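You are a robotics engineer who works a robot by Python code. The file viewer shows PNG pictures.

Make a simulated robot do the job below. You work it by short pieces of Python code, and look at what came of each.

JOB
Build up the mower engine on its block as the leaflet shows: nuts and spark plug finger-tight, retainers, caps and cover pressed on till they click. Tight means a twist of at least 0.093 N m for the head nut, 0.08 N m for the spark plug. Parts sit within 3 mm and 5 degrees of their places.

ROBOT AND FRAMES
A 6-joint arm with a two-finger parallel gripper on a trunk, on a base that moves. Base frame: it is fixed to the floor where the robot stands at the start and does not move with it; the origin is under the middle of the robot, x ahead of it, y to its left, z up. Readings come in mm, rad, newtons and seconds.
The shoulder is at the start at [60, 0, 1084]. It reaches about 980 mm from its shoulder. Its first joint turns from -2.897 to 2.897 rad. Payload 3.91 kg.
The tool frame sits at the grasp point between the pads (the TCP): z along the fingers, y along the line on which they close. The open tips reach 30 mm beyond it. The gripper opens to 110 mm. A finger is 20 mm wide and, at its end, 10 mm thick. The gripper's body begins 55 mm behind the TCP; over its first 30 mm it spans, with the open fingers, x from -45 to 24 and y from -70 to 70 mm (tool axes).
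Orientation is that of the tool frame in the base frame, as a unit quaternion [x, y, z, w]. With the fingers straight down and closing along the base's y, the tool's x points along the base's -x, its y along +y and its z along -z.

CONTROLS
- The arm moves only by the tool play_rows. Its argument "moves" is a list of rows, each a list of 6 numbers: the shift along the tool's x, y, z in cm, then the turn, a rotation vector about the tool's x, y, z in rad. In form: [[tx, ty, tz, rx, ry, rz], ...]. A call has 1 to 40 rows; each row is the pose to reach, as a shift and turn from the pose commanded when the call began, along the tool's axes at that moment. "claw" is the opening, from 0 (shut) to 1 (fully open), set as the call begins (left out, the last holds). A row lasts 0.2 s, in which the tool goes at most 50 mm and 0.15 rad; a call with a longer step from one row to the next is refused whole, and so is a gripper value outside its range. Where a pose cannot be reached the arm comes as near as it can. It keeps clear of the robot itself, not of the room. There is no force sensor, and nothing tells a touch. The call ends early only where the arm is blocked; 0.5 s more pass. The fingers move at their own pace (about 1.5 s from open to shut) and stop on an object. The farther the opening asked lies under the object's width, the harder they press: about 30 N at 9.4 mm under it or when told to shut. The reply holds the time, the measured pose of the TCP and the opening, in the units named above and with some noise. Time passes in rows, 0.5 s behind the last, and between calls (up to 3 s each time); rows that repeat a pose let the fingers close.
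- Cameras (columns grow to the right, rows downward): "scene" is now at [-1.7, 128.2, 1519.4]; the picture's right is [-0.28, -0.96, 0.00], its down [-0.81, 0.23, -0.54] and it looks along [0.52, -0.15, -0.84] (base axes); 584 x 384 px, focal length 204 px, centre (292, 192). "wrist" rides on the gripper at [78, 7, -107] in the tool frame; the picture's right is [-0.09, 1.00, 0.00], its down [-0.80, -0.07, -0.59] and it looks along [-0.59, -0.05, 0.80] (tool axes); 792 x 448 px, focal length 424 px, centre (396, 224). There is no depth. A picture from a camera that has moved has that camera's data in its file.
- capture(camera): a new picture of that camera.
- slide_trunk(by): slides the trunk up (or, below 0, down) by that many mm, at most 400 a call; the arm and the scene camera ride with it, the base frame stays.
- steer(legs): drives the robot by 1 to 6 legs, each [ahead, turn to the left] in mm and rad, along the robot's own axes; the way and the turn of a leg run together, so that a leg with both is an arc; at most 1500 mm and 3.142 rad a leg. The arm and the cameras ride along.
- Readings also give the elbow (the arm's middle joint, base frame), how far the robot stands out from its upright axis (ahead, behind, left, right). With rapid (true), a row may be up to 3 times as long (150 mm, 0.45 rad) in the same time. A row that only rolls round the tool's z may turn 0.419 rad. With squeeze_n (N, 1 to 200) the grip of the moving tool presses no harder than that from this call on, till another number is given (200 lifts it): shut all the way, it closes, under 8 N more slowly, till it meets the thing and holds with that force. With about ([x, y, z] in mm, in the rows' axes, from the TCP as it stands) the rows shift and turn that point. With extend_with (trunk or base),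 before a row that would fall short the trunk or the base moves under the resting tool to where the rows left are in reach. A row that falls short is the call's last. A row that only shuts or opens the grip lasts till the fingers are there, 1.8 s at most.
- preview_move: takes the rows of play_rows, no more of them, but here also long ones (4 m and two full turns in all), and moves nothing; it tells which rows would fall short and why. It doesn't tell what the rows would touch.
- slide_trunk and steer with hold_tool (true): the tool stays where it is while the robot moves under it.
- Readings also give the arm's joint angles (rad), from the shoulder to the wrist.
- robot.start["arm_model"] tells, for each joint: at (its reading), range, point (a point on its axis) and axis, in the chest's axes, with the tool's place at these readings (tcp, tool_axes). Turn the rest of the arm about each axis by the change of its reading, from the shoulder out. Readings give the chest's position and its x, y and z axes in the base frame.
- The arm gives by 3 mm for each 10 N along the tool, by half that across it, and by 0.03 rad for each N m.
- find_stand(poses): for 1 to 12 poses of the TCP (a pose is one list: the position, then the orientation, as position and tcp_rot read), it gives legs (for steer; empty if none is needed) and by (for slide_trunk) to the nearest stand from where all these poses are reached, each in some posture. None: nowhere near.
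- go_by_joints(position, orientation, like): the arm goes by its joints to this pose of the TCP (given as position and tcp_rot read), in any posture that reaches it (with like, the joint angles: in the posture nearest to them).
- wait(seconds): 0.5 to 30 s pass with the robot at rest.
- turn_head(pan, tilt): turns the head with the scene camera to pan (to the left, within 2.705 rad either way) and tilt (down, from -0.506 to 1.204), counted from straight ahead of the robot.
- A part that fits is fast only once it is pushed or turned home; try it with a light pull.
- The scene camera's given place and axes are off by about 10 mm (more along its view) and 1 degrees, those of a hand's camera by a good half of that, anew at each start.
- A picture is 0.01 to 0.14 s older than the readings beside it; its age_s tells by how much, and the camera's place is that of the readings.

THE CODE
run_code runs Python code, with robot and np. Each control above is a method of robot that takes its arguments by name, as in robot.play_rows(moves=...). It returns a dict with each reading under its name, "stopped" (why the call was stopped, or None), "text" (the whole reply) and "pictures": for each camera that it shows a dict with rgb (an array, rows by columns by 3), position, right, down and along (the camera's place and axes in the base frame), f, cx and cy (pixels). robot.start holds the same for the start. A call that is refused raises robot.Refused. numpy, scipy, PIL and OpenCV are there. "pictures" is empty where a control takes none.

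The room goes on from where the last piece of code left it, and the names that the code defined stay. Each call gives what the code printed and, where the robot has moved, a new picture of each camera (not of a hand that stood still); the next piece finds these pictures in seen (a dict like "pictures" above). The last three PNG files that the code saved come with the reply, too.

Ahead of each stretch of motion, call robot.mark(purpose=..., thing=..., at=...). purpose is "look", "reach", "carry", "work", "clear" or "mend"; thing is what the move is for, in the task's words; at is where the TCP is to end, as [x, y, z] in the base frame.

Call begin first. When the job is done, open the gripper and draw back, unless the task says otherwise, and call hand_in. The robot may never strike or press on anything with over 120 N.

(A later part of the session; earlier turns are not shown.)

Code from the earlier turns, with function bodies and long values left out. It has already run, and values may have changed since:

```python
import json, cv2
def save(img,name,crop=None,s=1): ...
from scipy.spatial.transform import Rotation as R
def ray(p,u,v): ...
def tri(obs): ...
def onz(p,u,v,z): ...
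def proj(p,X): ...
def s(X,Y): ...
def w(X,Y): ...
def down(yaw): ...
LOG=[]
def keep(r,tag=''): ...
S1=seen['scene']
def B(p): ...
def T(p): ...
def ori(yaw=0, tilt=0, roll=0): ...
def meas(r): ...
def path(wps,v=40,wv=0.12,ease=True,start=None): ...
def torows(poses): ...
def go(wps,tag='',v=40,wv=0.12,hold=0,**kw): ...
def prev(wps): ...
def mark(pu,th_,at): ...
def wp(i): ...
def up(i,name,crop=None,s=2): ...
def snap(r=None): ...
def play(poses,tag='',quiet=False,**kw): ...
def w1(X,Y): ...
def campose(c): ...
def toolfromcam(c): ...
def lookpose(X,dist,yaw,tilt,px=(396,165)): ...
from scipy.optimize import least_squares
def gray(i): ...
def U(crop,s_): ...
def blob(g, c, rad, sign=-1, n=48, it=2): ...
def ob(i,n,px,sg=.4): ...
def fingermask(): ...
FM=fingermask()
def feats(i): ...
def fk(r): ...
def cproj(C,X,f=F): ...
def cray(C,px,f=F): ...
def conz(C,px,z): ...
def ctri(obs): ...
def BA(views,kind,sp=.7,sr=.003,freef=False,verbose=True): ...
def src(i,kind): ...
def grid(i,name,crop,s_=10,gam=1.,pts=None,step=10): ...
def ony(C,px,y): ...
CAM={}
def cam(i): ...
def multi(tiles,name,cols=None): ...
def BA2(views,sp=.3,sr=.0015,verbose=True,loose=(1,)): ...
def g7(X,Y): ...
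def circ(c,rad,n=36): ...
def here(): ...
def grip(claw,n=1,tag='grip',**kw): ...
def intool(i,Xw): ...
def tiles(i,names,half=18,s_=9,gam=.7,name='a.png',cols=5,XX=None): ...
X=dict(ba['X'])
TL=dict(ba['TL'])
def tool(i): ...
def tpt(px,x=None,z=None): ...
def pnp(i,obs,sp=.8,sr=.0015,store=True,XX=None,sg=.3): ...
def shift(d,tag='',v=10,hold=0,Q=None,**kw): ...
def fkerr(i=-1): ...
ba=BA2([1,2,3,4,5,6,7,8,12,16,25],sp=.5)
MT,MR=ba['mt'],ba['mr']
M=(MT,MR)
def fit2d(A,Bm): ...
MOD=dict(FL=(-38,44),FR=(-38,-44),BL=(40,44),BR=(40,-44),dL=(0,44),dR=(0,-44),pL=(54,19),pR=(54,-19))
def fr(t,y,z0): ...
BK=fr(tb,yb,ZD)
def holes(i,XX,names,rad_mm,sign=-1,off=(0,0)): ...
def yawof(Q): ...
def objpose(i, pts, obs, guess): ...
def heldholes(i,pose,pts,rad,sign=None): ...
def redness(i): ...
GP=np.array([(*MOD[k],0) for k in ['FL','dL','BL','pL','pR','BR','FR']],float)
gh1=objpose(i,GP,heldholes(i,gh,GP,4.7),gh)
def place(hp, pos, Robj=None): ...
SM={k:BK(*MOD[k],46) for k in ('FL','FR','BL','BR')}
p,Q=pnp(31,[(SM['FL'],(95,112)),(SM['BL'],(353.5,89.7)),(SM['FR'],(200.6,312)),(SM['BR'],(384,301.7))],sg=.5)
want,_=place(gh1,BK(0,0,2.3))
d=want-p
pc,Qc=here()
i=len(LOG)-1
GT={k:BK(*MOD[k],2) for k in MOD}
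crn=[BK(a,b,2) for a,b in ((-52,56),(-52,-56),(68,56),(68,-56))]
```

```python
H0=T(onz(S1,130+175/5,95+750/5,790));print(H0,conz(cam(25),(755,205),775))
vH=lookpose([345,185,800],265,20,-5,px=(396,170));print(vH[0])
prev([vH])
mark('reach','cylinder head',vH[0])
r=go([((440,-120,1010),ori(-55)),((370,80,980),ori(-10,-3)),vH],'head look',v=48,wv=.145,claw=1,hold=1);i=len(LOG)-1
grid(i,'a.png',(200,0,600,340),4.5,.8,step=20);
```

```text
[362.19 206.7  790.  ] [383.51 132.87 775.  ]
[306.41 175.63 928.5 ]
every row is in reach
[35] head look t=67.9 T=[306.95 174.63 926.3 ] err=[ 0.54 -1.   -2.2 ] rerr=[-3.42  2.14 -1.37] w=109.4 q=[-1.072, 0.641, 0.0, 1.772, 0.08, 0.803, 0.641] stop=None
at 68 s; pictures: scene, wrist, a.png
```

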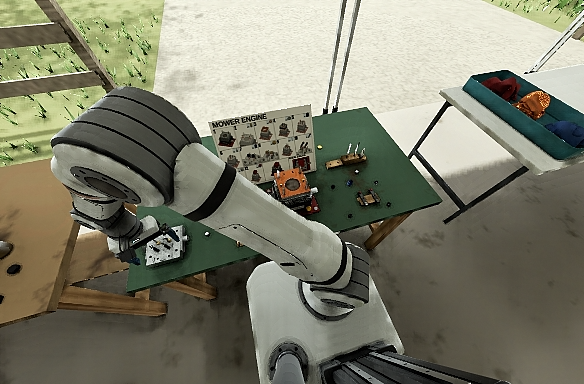

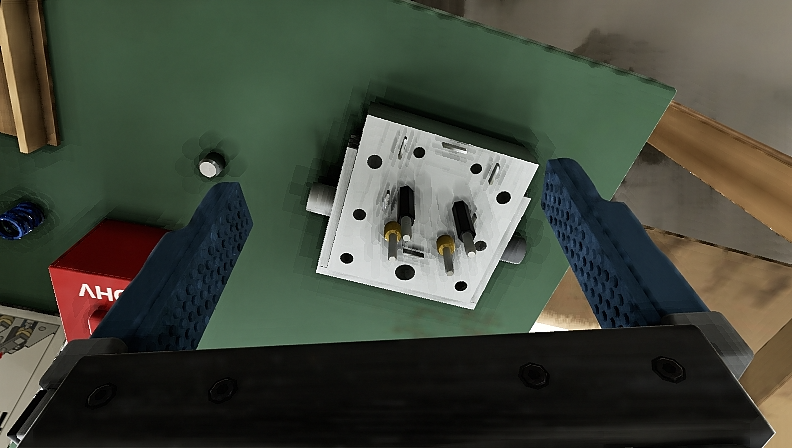

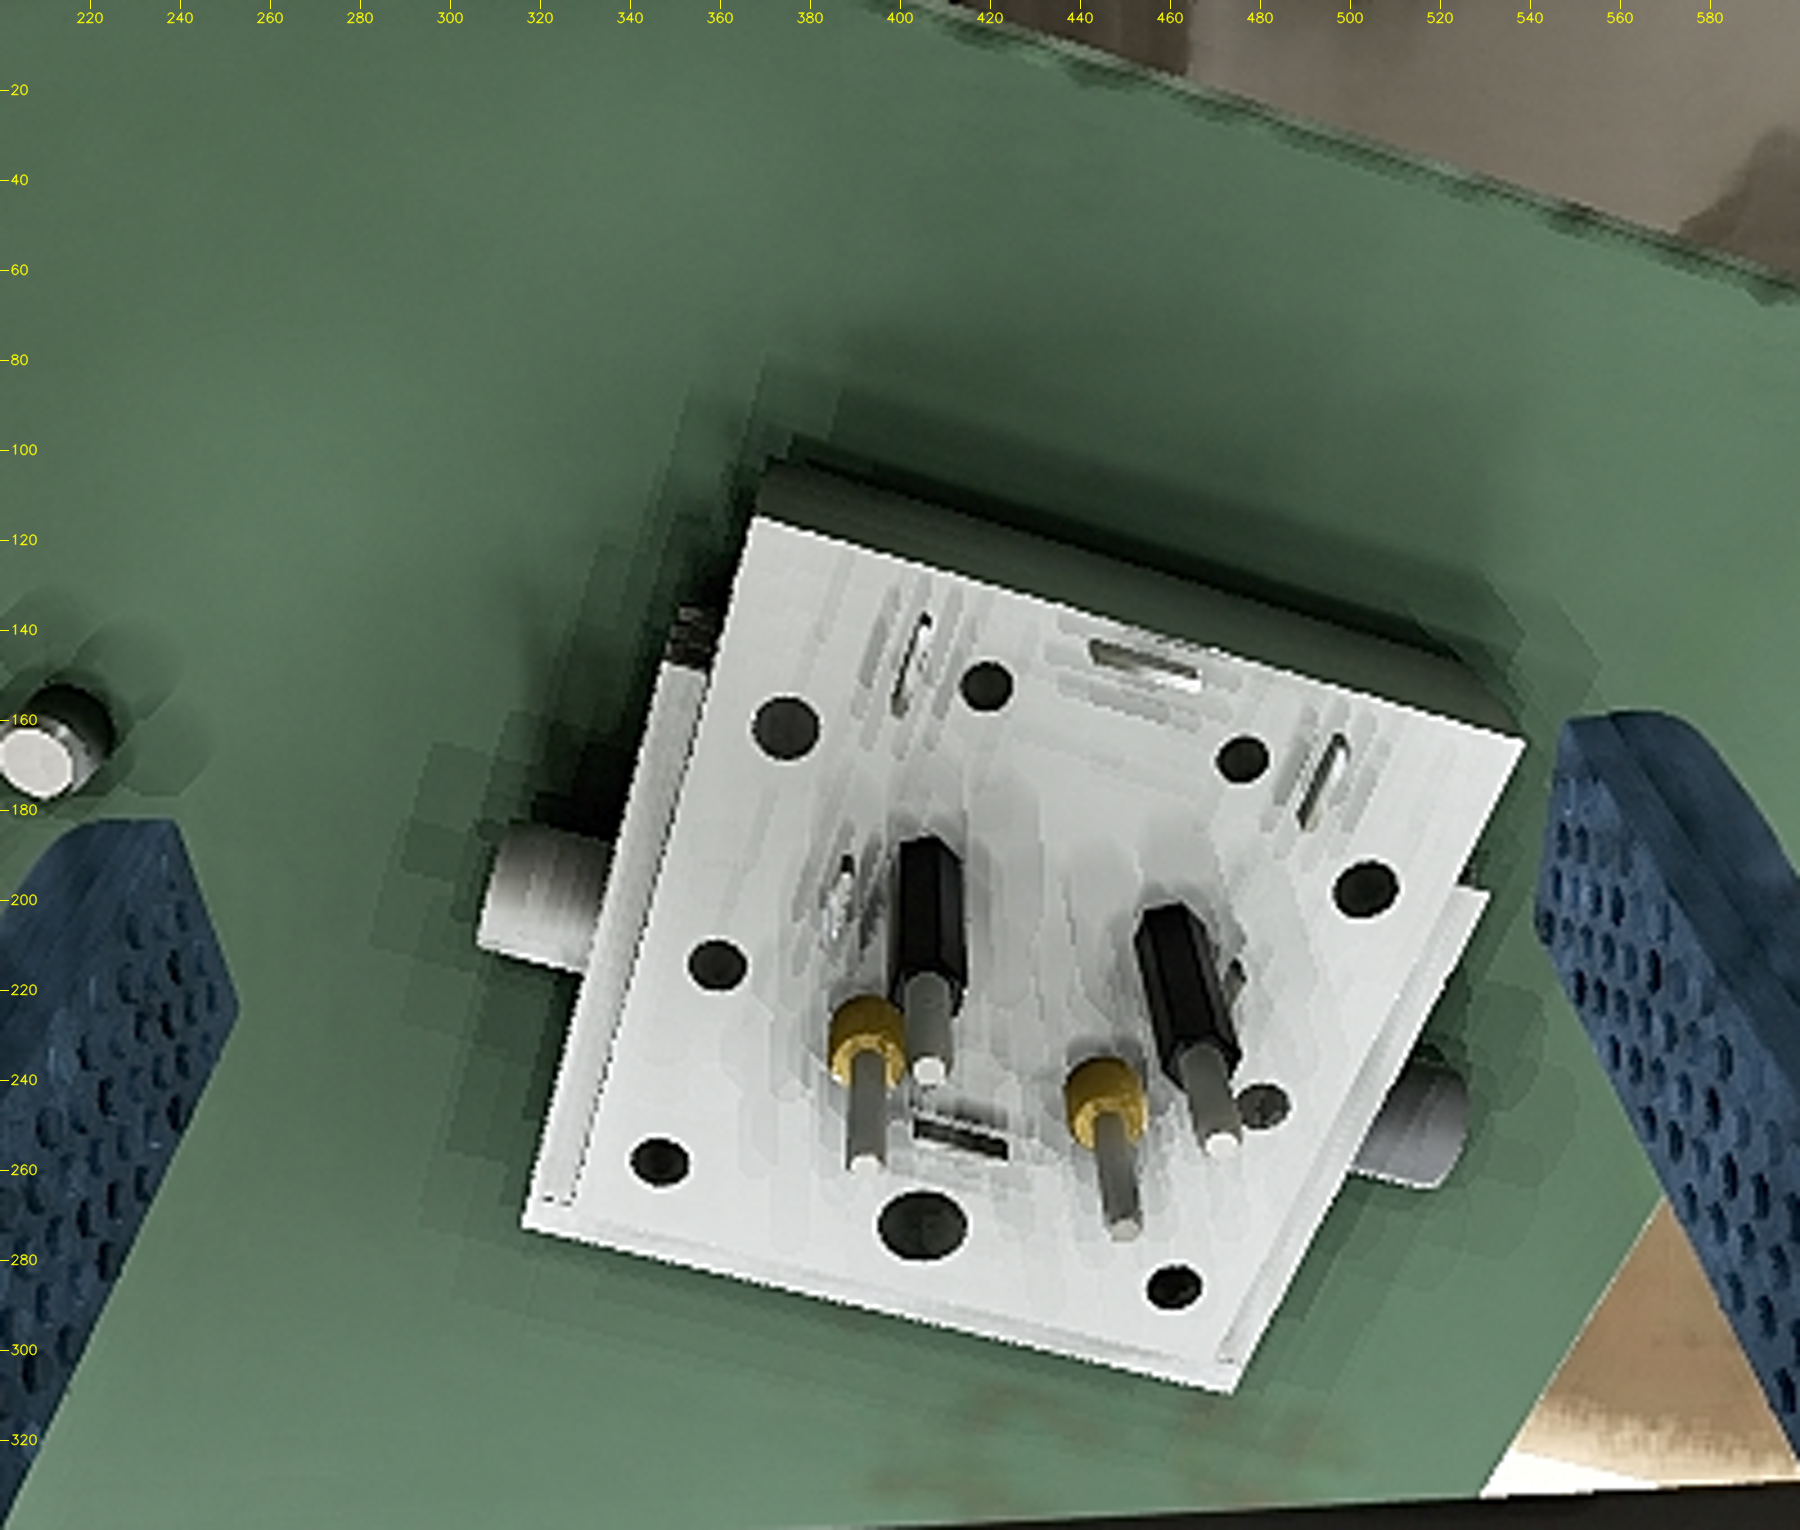

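```python
hp=dict(BL=(374.8,161.7),BR=(503.5,197.5),pL=(419.3,152.3),pR=(476,168.7),dL=(359.4,214.4),FL=(346.7,258.2),FR=(460.8,286))
hp={k:blob(gray(35),v,6)[0] for k,v in hp.items()}
def fitplanar(C,model,px,x0):
    P_=np.array([(*m,0)[:3] for m in model],float)
    f=lambda x:(cproj(C,R.from_euler('z',x[3],degrees=True).apply(P_)+x[:3])-px).ravel()
    o=least_squares(f,x0,loss='soft_l1',f_scale=.5);print(o.x,np.round(o.fun,1));return o.x
xh=fitplanar(cam(35),[MOD[k] for k in hp],np.array(list(hp.values())),[370,200,785,180])
HK=fr(xh[:2],xh[3],xh[2])
for k in hp: ob(35,'h'+k,hp[k],.15)
vH2=lookpose(HK(5,0,10),225,105,0,px=(396,175));print(vH2[0])
prev([vH2,(HK(22,0,90),ori(xh[3]))])
```

```text
[379.96 213.57 790.45 178.85] [-0.  -0.   0.   0.  -0.   0.  -0.   0.  -0.  -0.   0.1 -0.1  0.   0.1]
[380.79 180.7  888.81]
every row is in reach
at 68 s; pictures: scene, wrist
```

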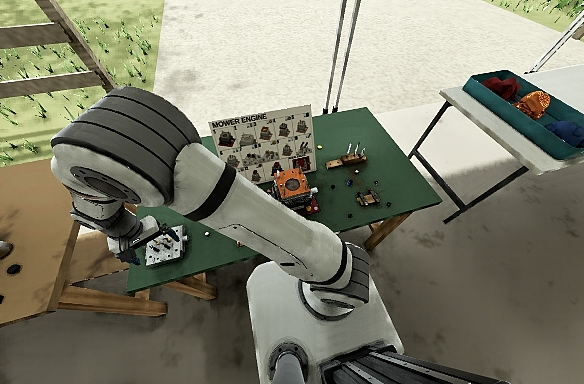

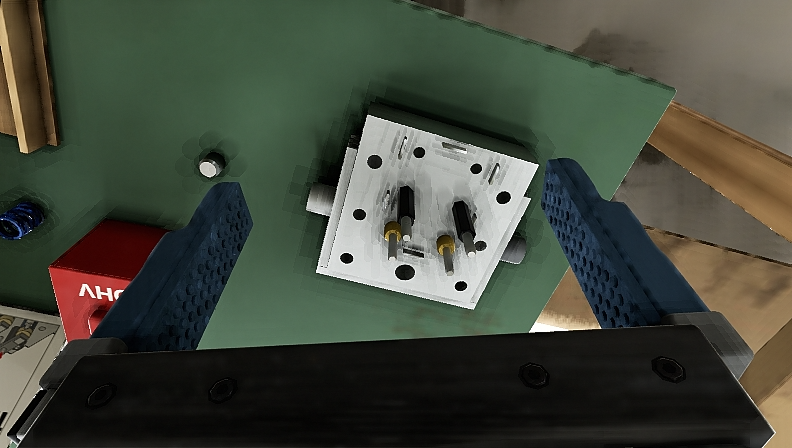

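```python
mark('reach','cylinder head',vH2[0]+[0,0,10])
r=go([(vH2[0]+[0,0,10],vH2[1])],'head side',v=45,wv=.145,hold=1);i=len(LOG)-1
grid(i,'a.png',(220,30,580,340),5,.8,step=20,pts=[cproj(cam(i),[HK(*v) for v in MOD.values()])]);
grid(35,'b.png',(380,180,490,290),12,.8,step=10);
```

```text
[36] head side t=70.8 T=[381.68 179.13 899.3 ] err=[ 0.89 -1.57  0.49] rerr=[-2.78 -2.88 -0.11] w=109.4 q=[-0.984, 0.742, 0.0, 1.669, -0.003, 0.731, -0.871] stop=None
at 71 s; pictures: scene, wrist, a.png, b.png
```

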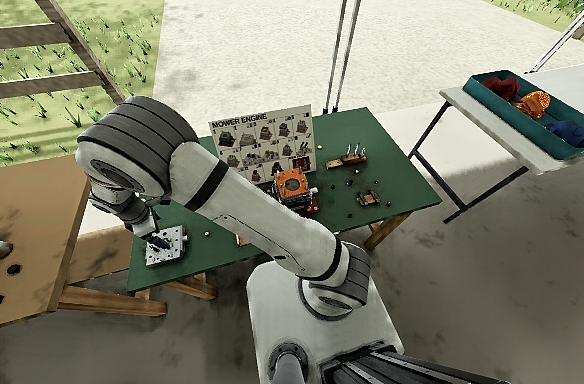

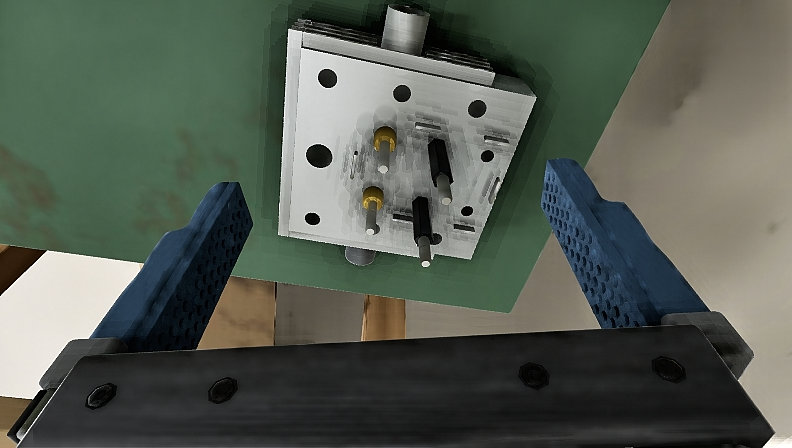

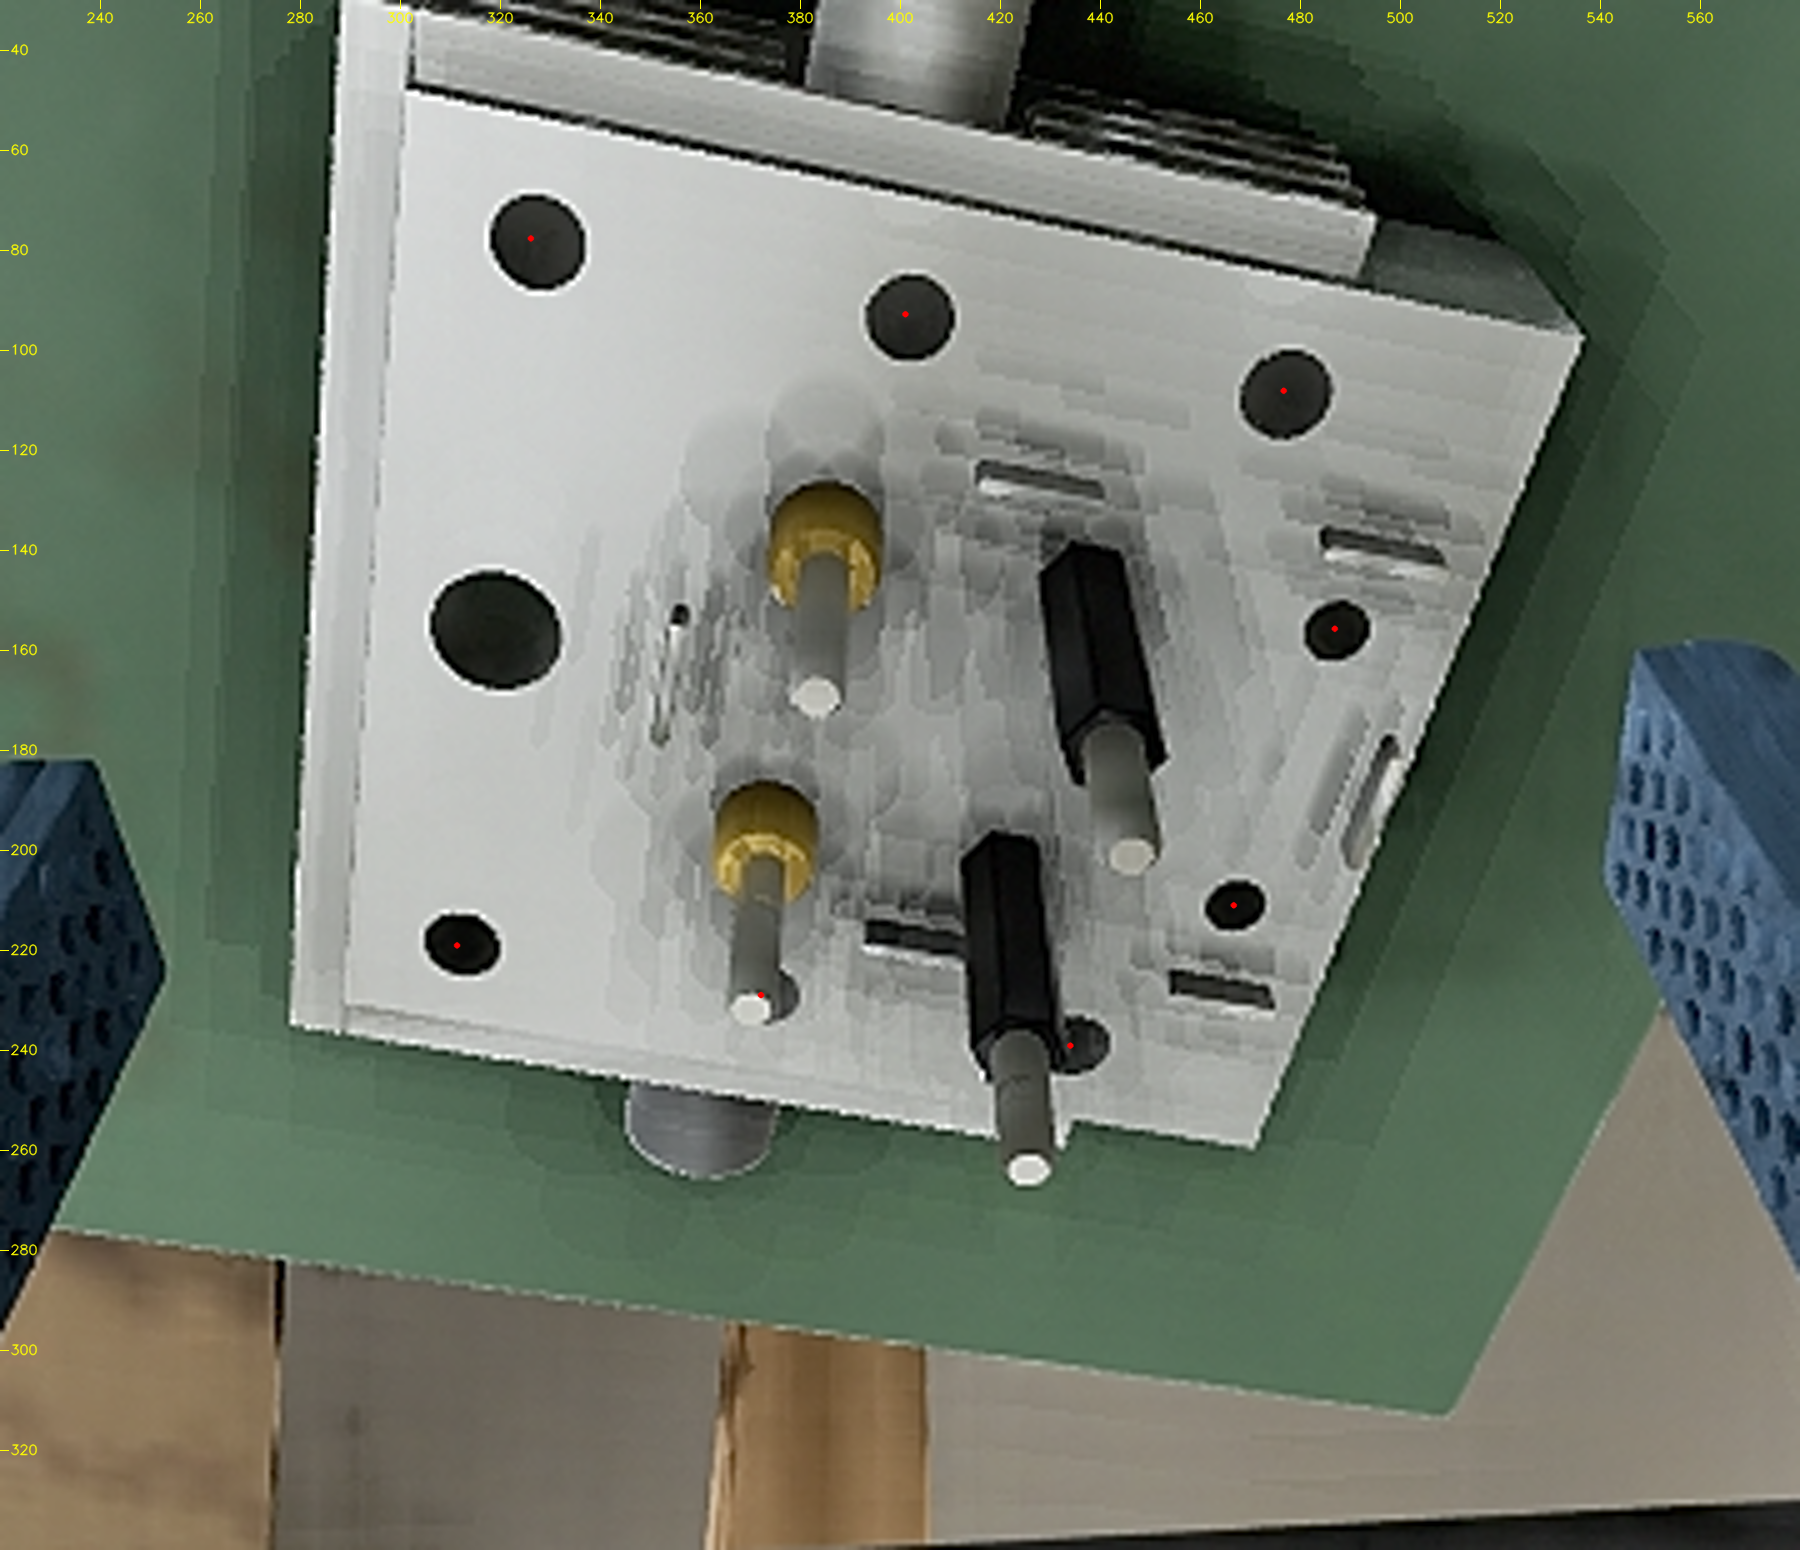

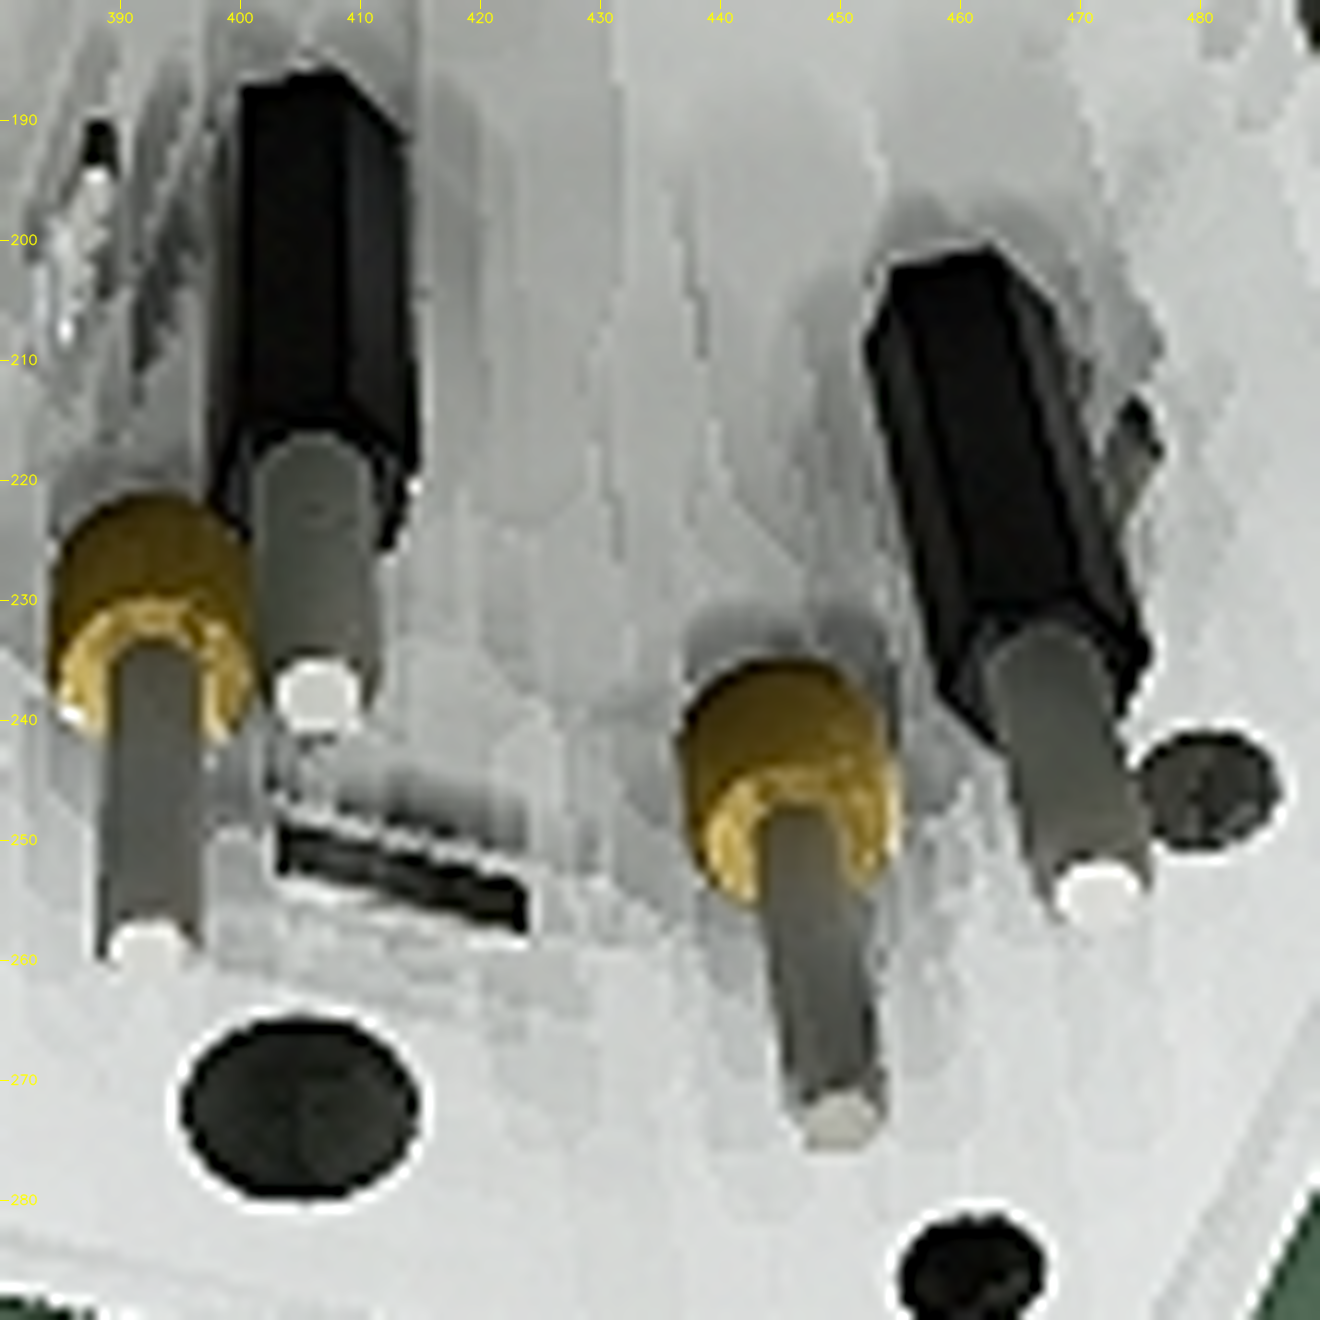

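```python
HM={k:HK(*v) for k,v in MOD.items()}
pnp(35,holes(35,HM,['BL','BR','pL','pR','dL','FL','FR'],4.3))
pnp(36,holes(36,HM,['BL','pL','pR','dL','FL','FR'],4.3,off=(1,.5)))
def inv(K,P_):
    o=K(0,0,0);A=np.stack([K(1,0,0)-o,K(0,1,0)-o,K(0,0,1)-o],1);return np.linalg.solve(A,np.asarray(P_)-o)
def g36(X_,Y_): return (220+X_/5,30+Y_/5)
for n,a,b in [('stemL',(392.4,259.3),g36(817,695)),('stemR',(450,273.6),g36(751,1009)),('postL',(406.5,238),g36(1131,855)),('postR',(471.5,254.6),g36(1028,1168)),('plug',blob(gray(35),(405,272.3),8.7)[0],blob(gray(36),g36(496,629),12.5)[0]),
  ('hexL',(406.3,220),g36(1116,750)),('guideL',(392.8,237),g36(825,573)),('lugL1a',(388,194.5),g36(1101,503)),('lugL1b',(385.4,208),g36(980,482)),('lugL2a',(405.6,140),g36(1440,571)),('lugL2b',(399.5,158.5),g36(1327,549)),('lugFa',(403,254),g36(680,627)),('lugFb',(424,259),g36(660,742)),('lugBa',(442.5,149),g36(1393,760)),('lugBb',(466.5,153),g36(1355,865)),('cornBL',(367,114.5),g36(1586,338))]:
    x,e=ctri([(cam(35),np.array(a)),(cam(36),np.array(b))]);print(n,inv(HK,x),e)
for n,px,z in [('plug edge',g36(430,622),0),('plug edge',g36(562,636),0),('FL',g36(490,240),0),('FL',g36(587,244),0),('pL',g36(1304,630),0),('pL',g36(1371,630),0),('dL',g36(865,316),0),('dL',g36(956,319),0),('cFL',g36(407,92),0)]: print(n,inv(HK,conz(cam(36),px,xh[2]+z)))
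for z in (756,758,760,762): print(z,inv(HK,conz(cam(36),g36(1520,247),z)),inv(HK,conz(cam(35),(370.5,102),z)))
```

```text
pnp[35] p=[306.41 175.61 928.51] d=[-0.01 -0.02  0.01  0.15  0.02  0.01] res=[-0.  -0.   0.   0.  -0.  -0.  -0.   0.  -0.  -0.   0.1 -0.   0.   0. ]
pnp[36] p=[381.36 180.13 899.69] d=[ 0.57 -0.57  0.88  0.09 -0.29  0.68] res=[ 0.  -0.1  0.  -0.   0.1  0.1 -0.  -0.  -0.1 -0.   0.   0.1]
stemL [-4.05 18.89 36.05] [[-0.1, -0.1], [-0.1, 0.2]]
stemR [ -4.01 -18.98  36.24] [[0.0, 0.0], [0.0, -0.0]]
postL [24.96 18.91 54.81] [[-0.1, -0.1], [-0.1, 0.2]]
postR [ 24.91 -19.12  54.67] [[-0.1, -0.1], [-0.1, 0.1]]
plug [-38.03  -0.01  -0.18] [[-0.0, -0.1], [-0.0, 0.1]]
hexL [25.3  18.91 36.06] [[-0.0, -0.0], [-0.0, 0.0]]
guideL [-4.04 19.21 10.58] [[-0.2, -0.2], [-0.2, 0.4]]
lugL1a [23.12 30.46  5.5 ] [[-0.3, -0.2], [-0.2, 0.4]]
lugL1b [10.79 28.72  1.43] [[-0.0, -0.0], [-0.0, 0.0]]
lugL2a [60.96 30.1   4.63] [[-0.0, -0.0], [-0.0, 0.0]]
lugL2b [48.39 30.09  4.39] [[0.1, 0.1], [0.1, -0.1]]
lugFa [-18.     7.82   6.52] [[-0.2, -0.3], [-0.3, 0.4]]
lugFb [-18.22  -7.57   5.62] [[-0.4, -0.5], [-0.5, 0.7]]
lugBa [62.95  7.75  7.05] [[-0.4, -0.4], [-0.4, 0.5]]
lugBb [64.11 -7.53  5.3 ] [[-0.3, -0.3], [-0.3, 0.4]]
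cornBL [67.99 56.1   0.54] [[0.2, 0.1], [0.2, -0.2]]
plug edge [-45.33  -0.3    0.  ]
plug edge [-30.71   0.94   0.  ]
FL [-42.69  43.26   0.  ]
FL [-33.16  44.81   0.  ]
pL [50.36 18.36  0.  ]
pL [57.68 19.86  0.  ]
dL [-4.55 43.25  0.  ]
dL [ 4.59 44.81  0.  ]
cFL [-51.79  55.72   0.  ]
756 [ 70.23  54.71 -34.45] [ 66.13  55.88 -34.45]
758 [ 69.52  55.21 -32.45] [ 66.68  55.89 -32.45]
760 [ 68.82  55.7  -30.45] [ 67.23  55.91 -30.45]
762 [ 68.12  56.19 -28.45] [ 67.78  55.92 -28.45]
at 71 s; pictures: none, as the robot has not moved
```

```python
gH=HK(25,0,37.2);QH=ori(xh[3]);print(gH)
mark('reach','cylinder head',gH)
r=go([(gH+[3,-4,62],ori(xh[3]-8)),(gH+[0,0,50],QH),(gH+[0,0,25],QH)],'head pre',v=25,wv=.145,claw=.6,hold=1,squeeze_n=200);i=len(LOG)-1
p,Q=pnp(i,holes(i,HM,['dL','dR','FL','FR','pL','pR'],4.3));print(yawof(Q))
```

```text
[354.97 214.07 827.65]
[37] head pre t=73.5 T=[356.6  213.66 852.4 ] err=[ 1.63 -0.41 -0.25] rerr=[-2.48 -3.72 -4.43] w=66.3 q=[-1.054, 0.85, 0.0, 1.611, -0.007, 0.682, -2.082] stop=None
pnp[37] p=[356.01 213.94 853.06] d=[ 1.04 -0.13  0.41 -0.26  1.01  0.79] res=[-0.2 -0.4  0.4 -0.4 -0.6  3.3 -0.8 -4.2  1.3  1.6  1.5  0.2]
178.70415618991137
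at 74 s; pictures: scene, wrist
```

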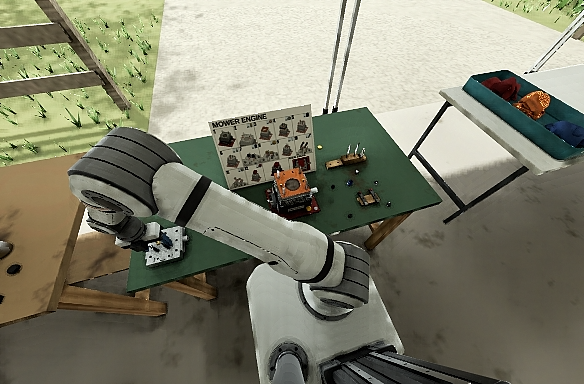

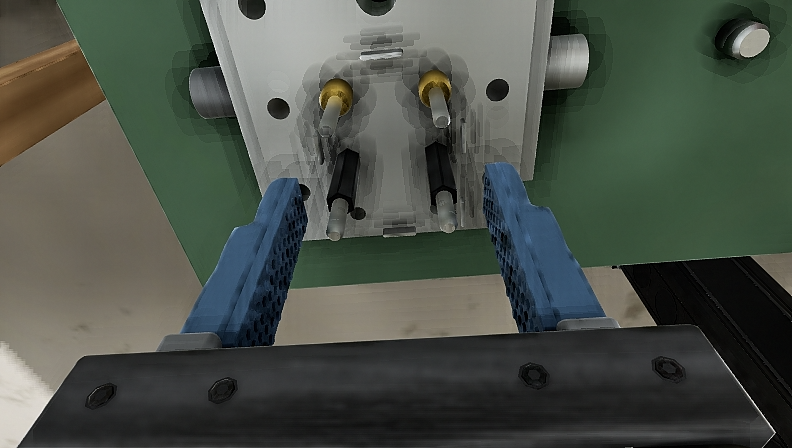

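```python
HL=dict({k:(*v,0) for k,v in MOD.items()},stemL=(-4,19,36.1),stemR=(-4,-19,36.1),postL=(25,19,54.8),postR=(25,-19,54.8),plug=(-38,0,0))
p,Q=pnp(37,holes(37,HM,['dL','dR'],4.5))
pc,Qc=here();off=p-pc
r=go([(gH-off+[0,0,10],Qc),(gH-off,Qc)],'head down',v=12)
r=grip(0);ig=len(LOG)-1;print(fkerr())
pc,Qc=here()
mark('carry','cylinder head',BK(25,0,68))
r=go([(pc+[0,0,25],Qc)],'lift',v=8,hold=1);i=len(LOG)-1;print(fkerr())
multi([grid(k,None,(190,0,600,280),4,.7,step=20) for k in (ig,i)],'a.png',1)
```

```text
pnp[37] p=[355.88 213.89 852.44] d=[ 0.91 -0.18 -0.21  0.08 -0.16  0.33] res=[ 0.  -0.1 -0.   0. ]
[38] head down t=74.6 T=[355.68 213.67 828.  ] err=[ 1.62 -0.59  0.14] rerr=[-2.48 -3.72 -4.43] w=66.3 q=[-1.054, 0.894, 0.0, 1.604, -0.007, 0.646, -2.079] stop=None
[39] grip t=75.9 T=[355.71 213.35 828.  ] err=[ 1.65 -0.9   0.14] rerr=[-0.49 -3.97 -0.45] w=48.7 q=[-1.054, 0.892, 0.0, 1.606, -0.005, 0.641, -2.087] stop=None
(array([ 0.51,  0.01, -0.29]), array([ 0.76, -3.97,  0.3 ]))
[40] lift t=77.2 T=[354.8  212.53 851.9 ] err=[ 0.74 -1.72 -0.96] rerr=[-3.97  0.49 -0.45] w=48.7 q=[-1.054, 0.848, 0.0, 1.609, 0.0, 0.688, -2.093] stop=None
(array([-1.18, -0.4 ,  0.12]), array([-3.46,  2.17,  2.29]))
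at 77 s; pictures: scene, wrist
```

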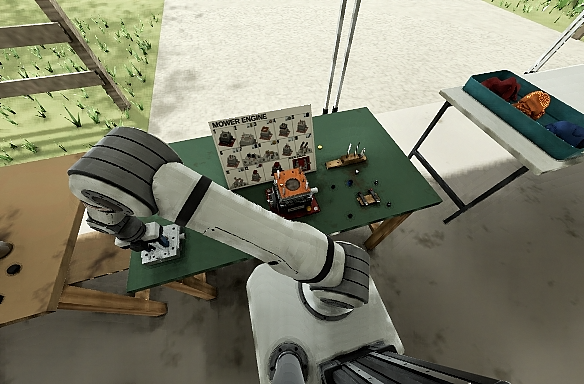

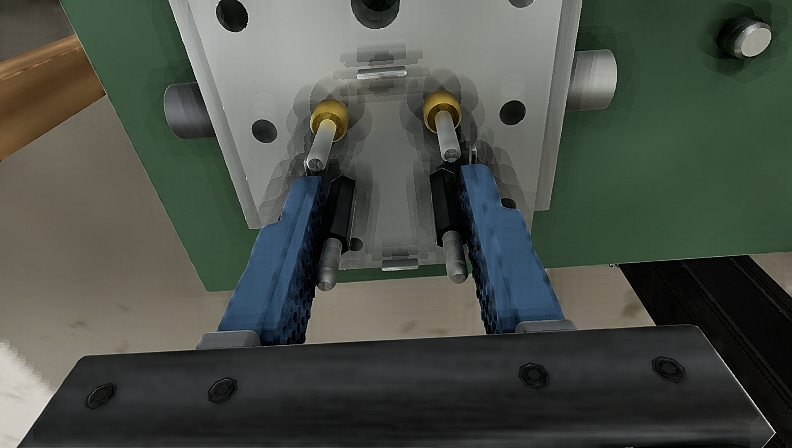

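```python
p,Q=tool(39)
hh=(Q.inv().apply(HK(0,0)-p-off),Q.inv()*R.from_euler('z',xh[3],degrees=True))
def hproj(pose,P_): return cproj(M,pose[1].apply(np.asarray(P_,float))+pose[0])
HP=np.array([HL[k] for k in ('dL','dR','FR')],float)
def flow(i,j,pts,win=21):
    a=np.clip(gray(i),0,255).astype(np.uint8);b=np.clip(gray(j),0,255).astype(np.uint8)
    q,st,er=cv2.calcOpticalFlowPyrLK(a,b,(np.asarray(pts,np.float32)-.5).reshape(-1,1,2),None,winSize=(win,win),maxLevel=2)
    return q.reshape(-1,2)+.5
hh1=objpose(39,HP,heldholes(39,hh,HP,4.6,-1),hh)
hh2=objpose(40,HP,heldholes(40,hh,HP,4.6,-1),hh)
allp=[HL[k] for k in ('stemL','stemR','postL','postR','pR')]+[(68,-20,0),(68,0,0),(68,20,0)]
grid(39,'a.png',(200,0,570,300),4,.7,step=20,pts=[hproj(hh1,allp)]);
grid(40,'b.png',(200,0,570,300),4,.7,step=20,pts=[hproj(hh1,allp),hproj(hh2,allp)]);
```

```text
obj 39 d [ -0.42  -0.09   0.48 -13.56 -16.18  -2.86] res [-0.  0.  0.  0. -0. -0.]
obj 40 d [-0.48  0.24  0.62  9.91  7.77  7.44] res [ 0. -0. -0. -0.  0.  0.]
at 77 s; pictures: a.png, b.png
```

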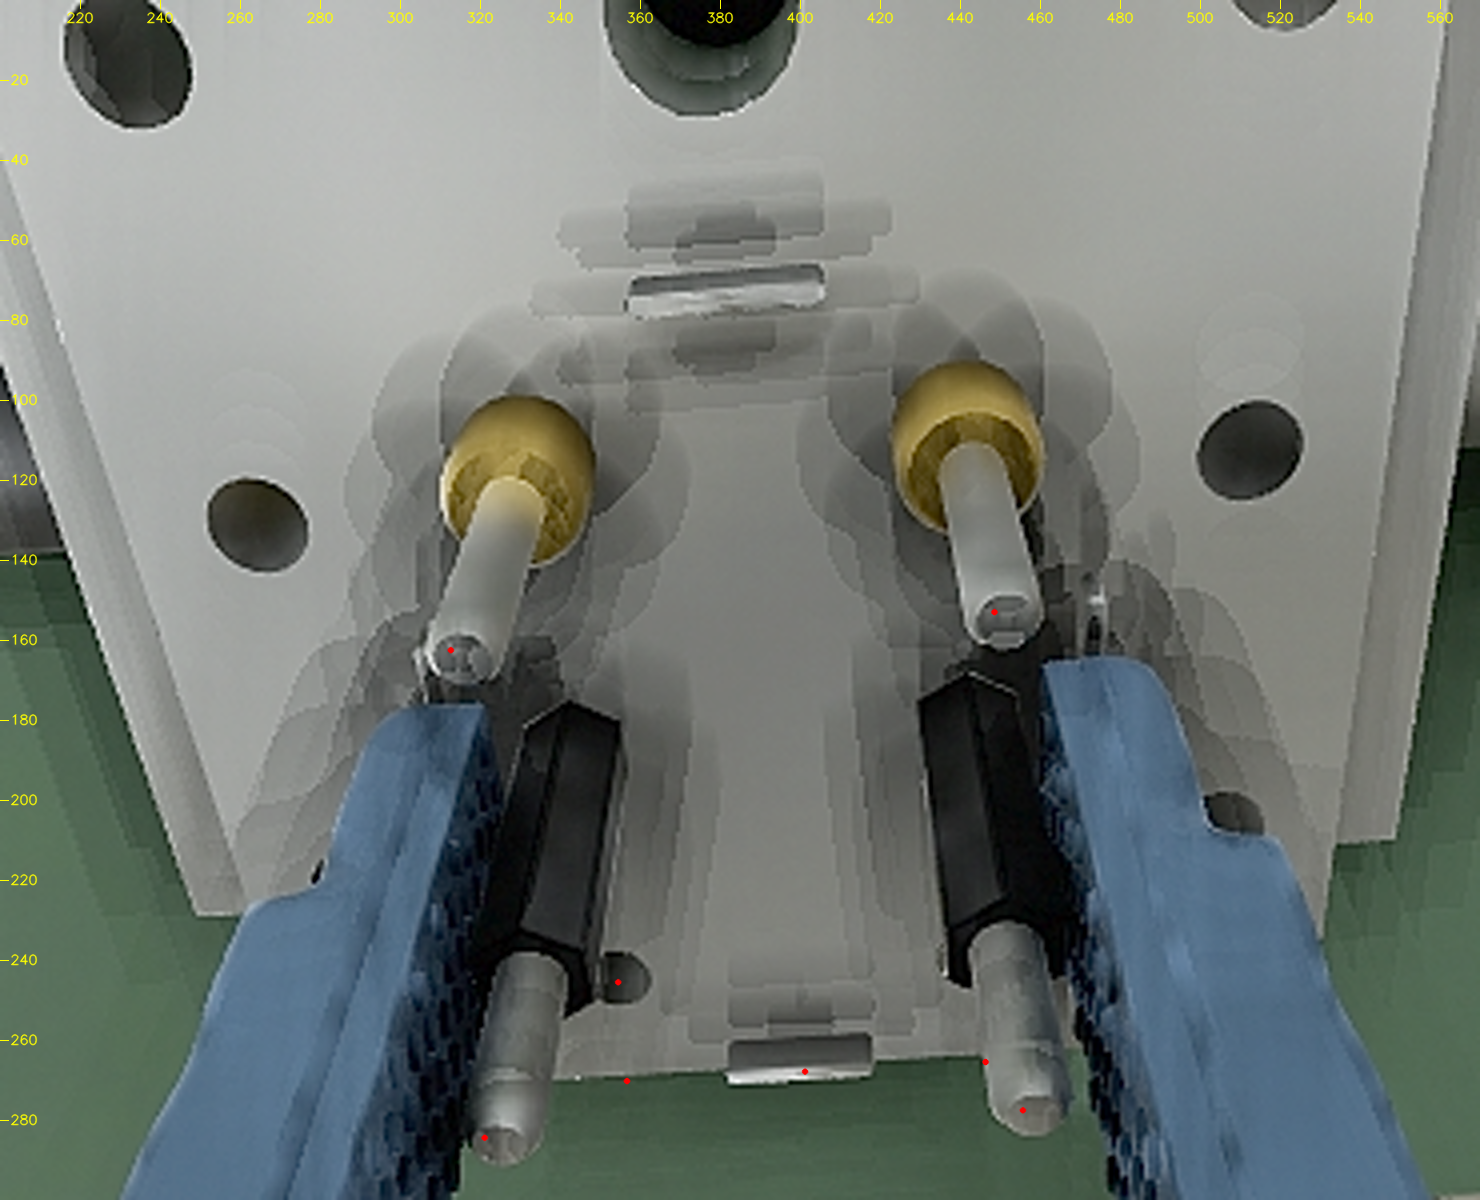

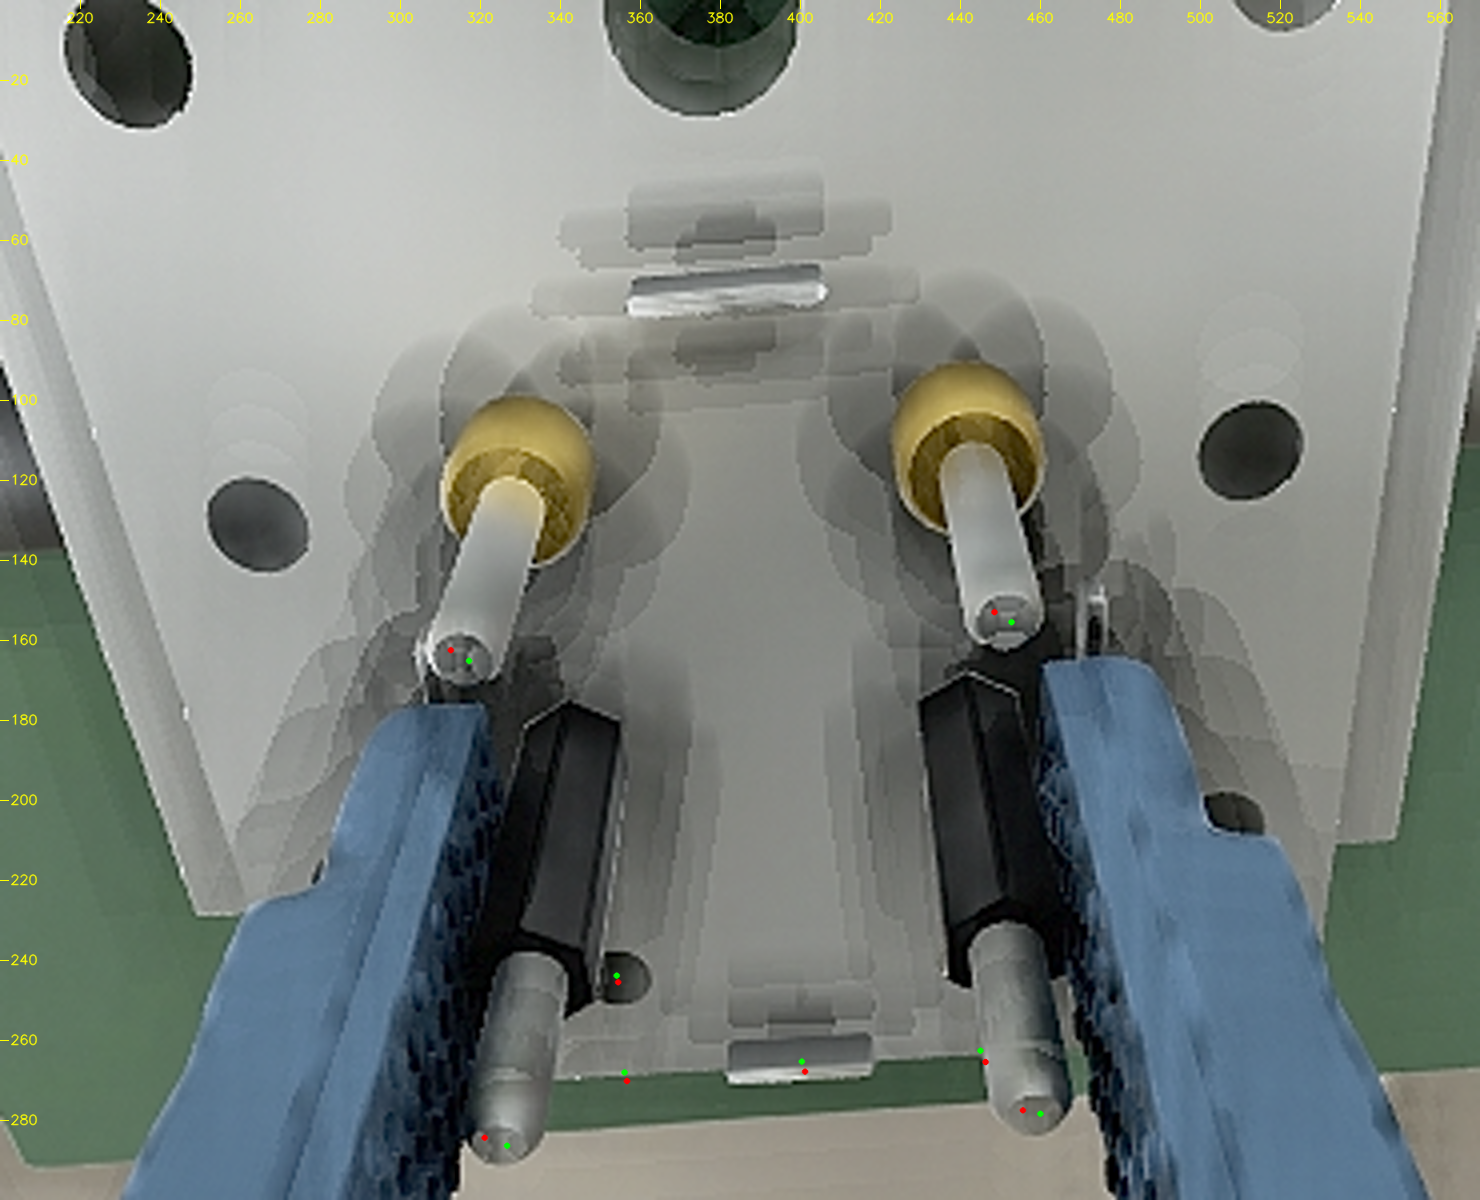

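```python
HN=['dL','dR','stemL','stemR','postL','postR','pR']
HP=np.array([HL[k] for k in HN],float)
hpx=np.vstack([heldholes(40,hh,HP[:2],4.6,-1),[(451.5,154.2),(315.4,164.4),(458.5,278.7),(324.7,286),(355.5,244.3)]])
hh2=objpose(40,HP,hpx,hh);print(hh2[0],(hh2[1]*R.from_quat([0,1,0,0]).inv()).as_rotvec()*1000)
pp,Qp=place(hh2,BK(0,0,81));print(pp)
pc,Qc=here()
wps=[(pc+[5,-15,70],ori(170)),((390,60,1010),ori(115)),((440,-190,1040),ori(30)),(pp+[0,10,22],Qp),(pp+[0,0,10],Qp),(pp,Qp)]
prev(wps)
r=go(wps,'head over',v=36,wv=.125,hold=1);i=len(LOG)-1;print(fkerr())
print(flow(40,i,hpx[:4])-hpx[:4])
```

```text
obj 40 d [-0.36  0.19  0.42 -1.2   0.19  1.32] res [ 0.4 -0.3  0.1  0.1 -0.2  0.5  0.   0.   0.1 -0.3 -0.  -0.  -0.8  0.2]
[24.49  0.23 37.72] [-2.04 -3.76  1.63]
[ 456.05 -302.62 1013.97]
every row is in reach
[41] head over t=83.7 T=[ 456.94 -304.39 1013.6 ] err=[ 0.89 -1.77 -0.37] rerr=[ 2.01 -3.78  1.67] w=48.7 q=[0.01, 0.225, 0.0, 2.173, 0.002, 0.742, -0.028] stop=None
(array([-0.8 , -1.  ,  0.52]), array([ 3.2 , -4.89,  1.4 ]))
[[-0.58  1.48]
 [ 1.47  1.23]
 [ 1.07  0.61]
 [ 1.78 -1.2 ]]
at 84 s; pictures: scene, wrist
```

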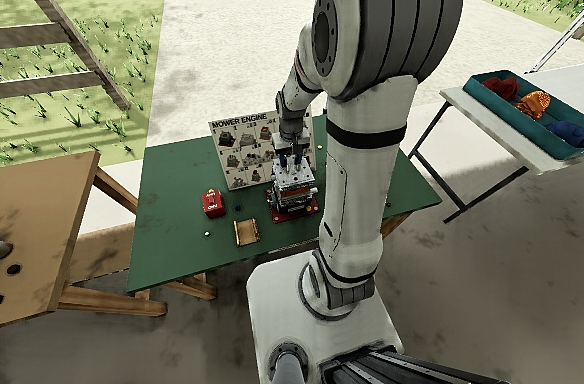

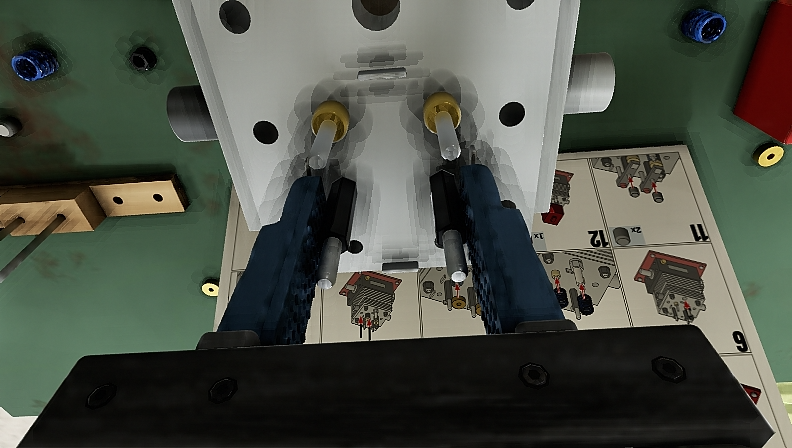

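```python
xl=ba['x'];LN=np.array([1,-xl[9],-xl[8]]);LD=LN@[xl[7],-260,760]
def onleaf(C,px):
    d=cray(C,px);return C[0]+d*((LD-LN@C[0])/(d@LN))[...,None]
def leafobs(i,refs=(2,3),mask=None,thr=.8,half=12):
    C=cam(i);g_=gray(i).astype(np.float32);out=[]
    yy,xx=np.mgrid[0:448,0:792];Y=onleaf(C,np.stack([xx+.5,yy+.5],-1).reshape(-1,2))
    inside=((Y[:,1]>-455)&(Y[:,1]<-50)&(Y[:,2]>770)&(Y[:,2]<1000)).reshape(448,792)
    for k in refs:
        q=cproj(cam(k),Y).reshape(448,792,2).astype(np.float32)-.5
        ref=cv2.remap(cv2.GaussianBlur(gray(k).astype(np.float32),(0,0),.6),q[...,0],q[...,1],cv2.INTER_LINEAR)
        ok=(cv2.remap(FM,q[...,0],q[...,1],cv2.INTER_NEAREST)>0)&inside
        ok=cv2.erode(ok.astype(np.uint8),np.ones((2*half+1,2*half+1),np.uint8));ok[:half+8]=0;ok[-half-8:]=0;ok[:,:half+8]=0;ok[:,-half-8:]=0
        cs=cv2.goodFeaturesToTrack(ref,150,.05,14,mask=ok,blockSize=9)
        if cs is None: continue
        for x,y in cs.reshape(-1,2).astype(int):
            t=ref[y-half:y+half+1,x-half:x+half+1];s_=g_[y-half-6:y+half+7,x-half-6:x+half+7]
            m=cv2.matchTemplate(s_,t,cv2.TM_CCOEFF_NORMED);_,mx,_,(a,b)=cv2.minMaxLoc(m)
            if mx<thr or not(0<a<12 and 0<b<12): continue
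            dx=.5*(m[b,a-1]-m[b,a+1])/(m[b,a-1]-2*mx+m[b,a+1]);dy=.5*(m[b-1,a]-m[b+1,a])/(m[b-1,a]-2*mx+m[b+1,a])
            out.append((Y[y*792+x],np.array([x+.5+a-6+dx,y+.5+b-6+dy])))
    return out
def pnp(i,obs,sp=.8,sr=.0015,store=True,XX=None,sg=.3):
    XX=XX or X;p0,Q0=src(i,'mix')
    P3=np.array([XX[o[0]] if isinstance(o[0],str) else o[0] for o in obs]);px=np.array([o[1] for o in obs]);sgs=np.array([o[2] if len(o)>2 else sg for o in obs])[:,None]
    def f(x):
        p=p0+x[:3];Q=R.from_rotvec(x[3:]/1000)*Q0
        return np.r_[((cproj((p+Q.apply(MT),Q*MR),P3)-px)/sgs).ravel(),x[:3]/sp,x[3:]/1000/sr]
    o=least_squares(f,np.zeros(6),loss='soft_l1',f_scale=2);x=o.x;p=p0+x[:3];Q=R.from_rotvec(x[3:]/1000)*Q0
    if store: TL[i]=(p,Q);CAM[i]=(p+Q.apply(MT),Q*MR)
    e=f(x)[:-6].reshape(-1,2)*sgs
    print(f'pnp[{i}] p={p} d={x} n={len(e)} med={np.median(np.abs(e)):.2f} res={np.round(e[:8].ravel(),1)}')
    return p,Q
lo=leafobs(41);print(len(lo))
p,Q=pnp(41,[('ret1',blob(gray(41),cproj(cam(41),X['ret1']),2.3)[0],.4)]+[(a,b,.8) for a,b in lo])
grid(41,'a.png',(200,0,570,300),5,.6,step=20,pts=[hproj(hh2,HP)]);
tiles(41,['rk1','rk2','rk3','ret1'],name='b.png')
```

```text
48
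pnp[41] p=[ 456.49 -303.58 1013.83] d=[ 0.45 -0.96 -0.15  1.62  0.35 -0.86] n=49 med=0.11 res=[ 1.   0.1 -0.   0.   0.   0.1  0.2 -0.2  0.1  0.2  0.1 -0.   0.1 -0.1 -0.1  0.1]
at 84 s; pictures: a.png, b.png
```

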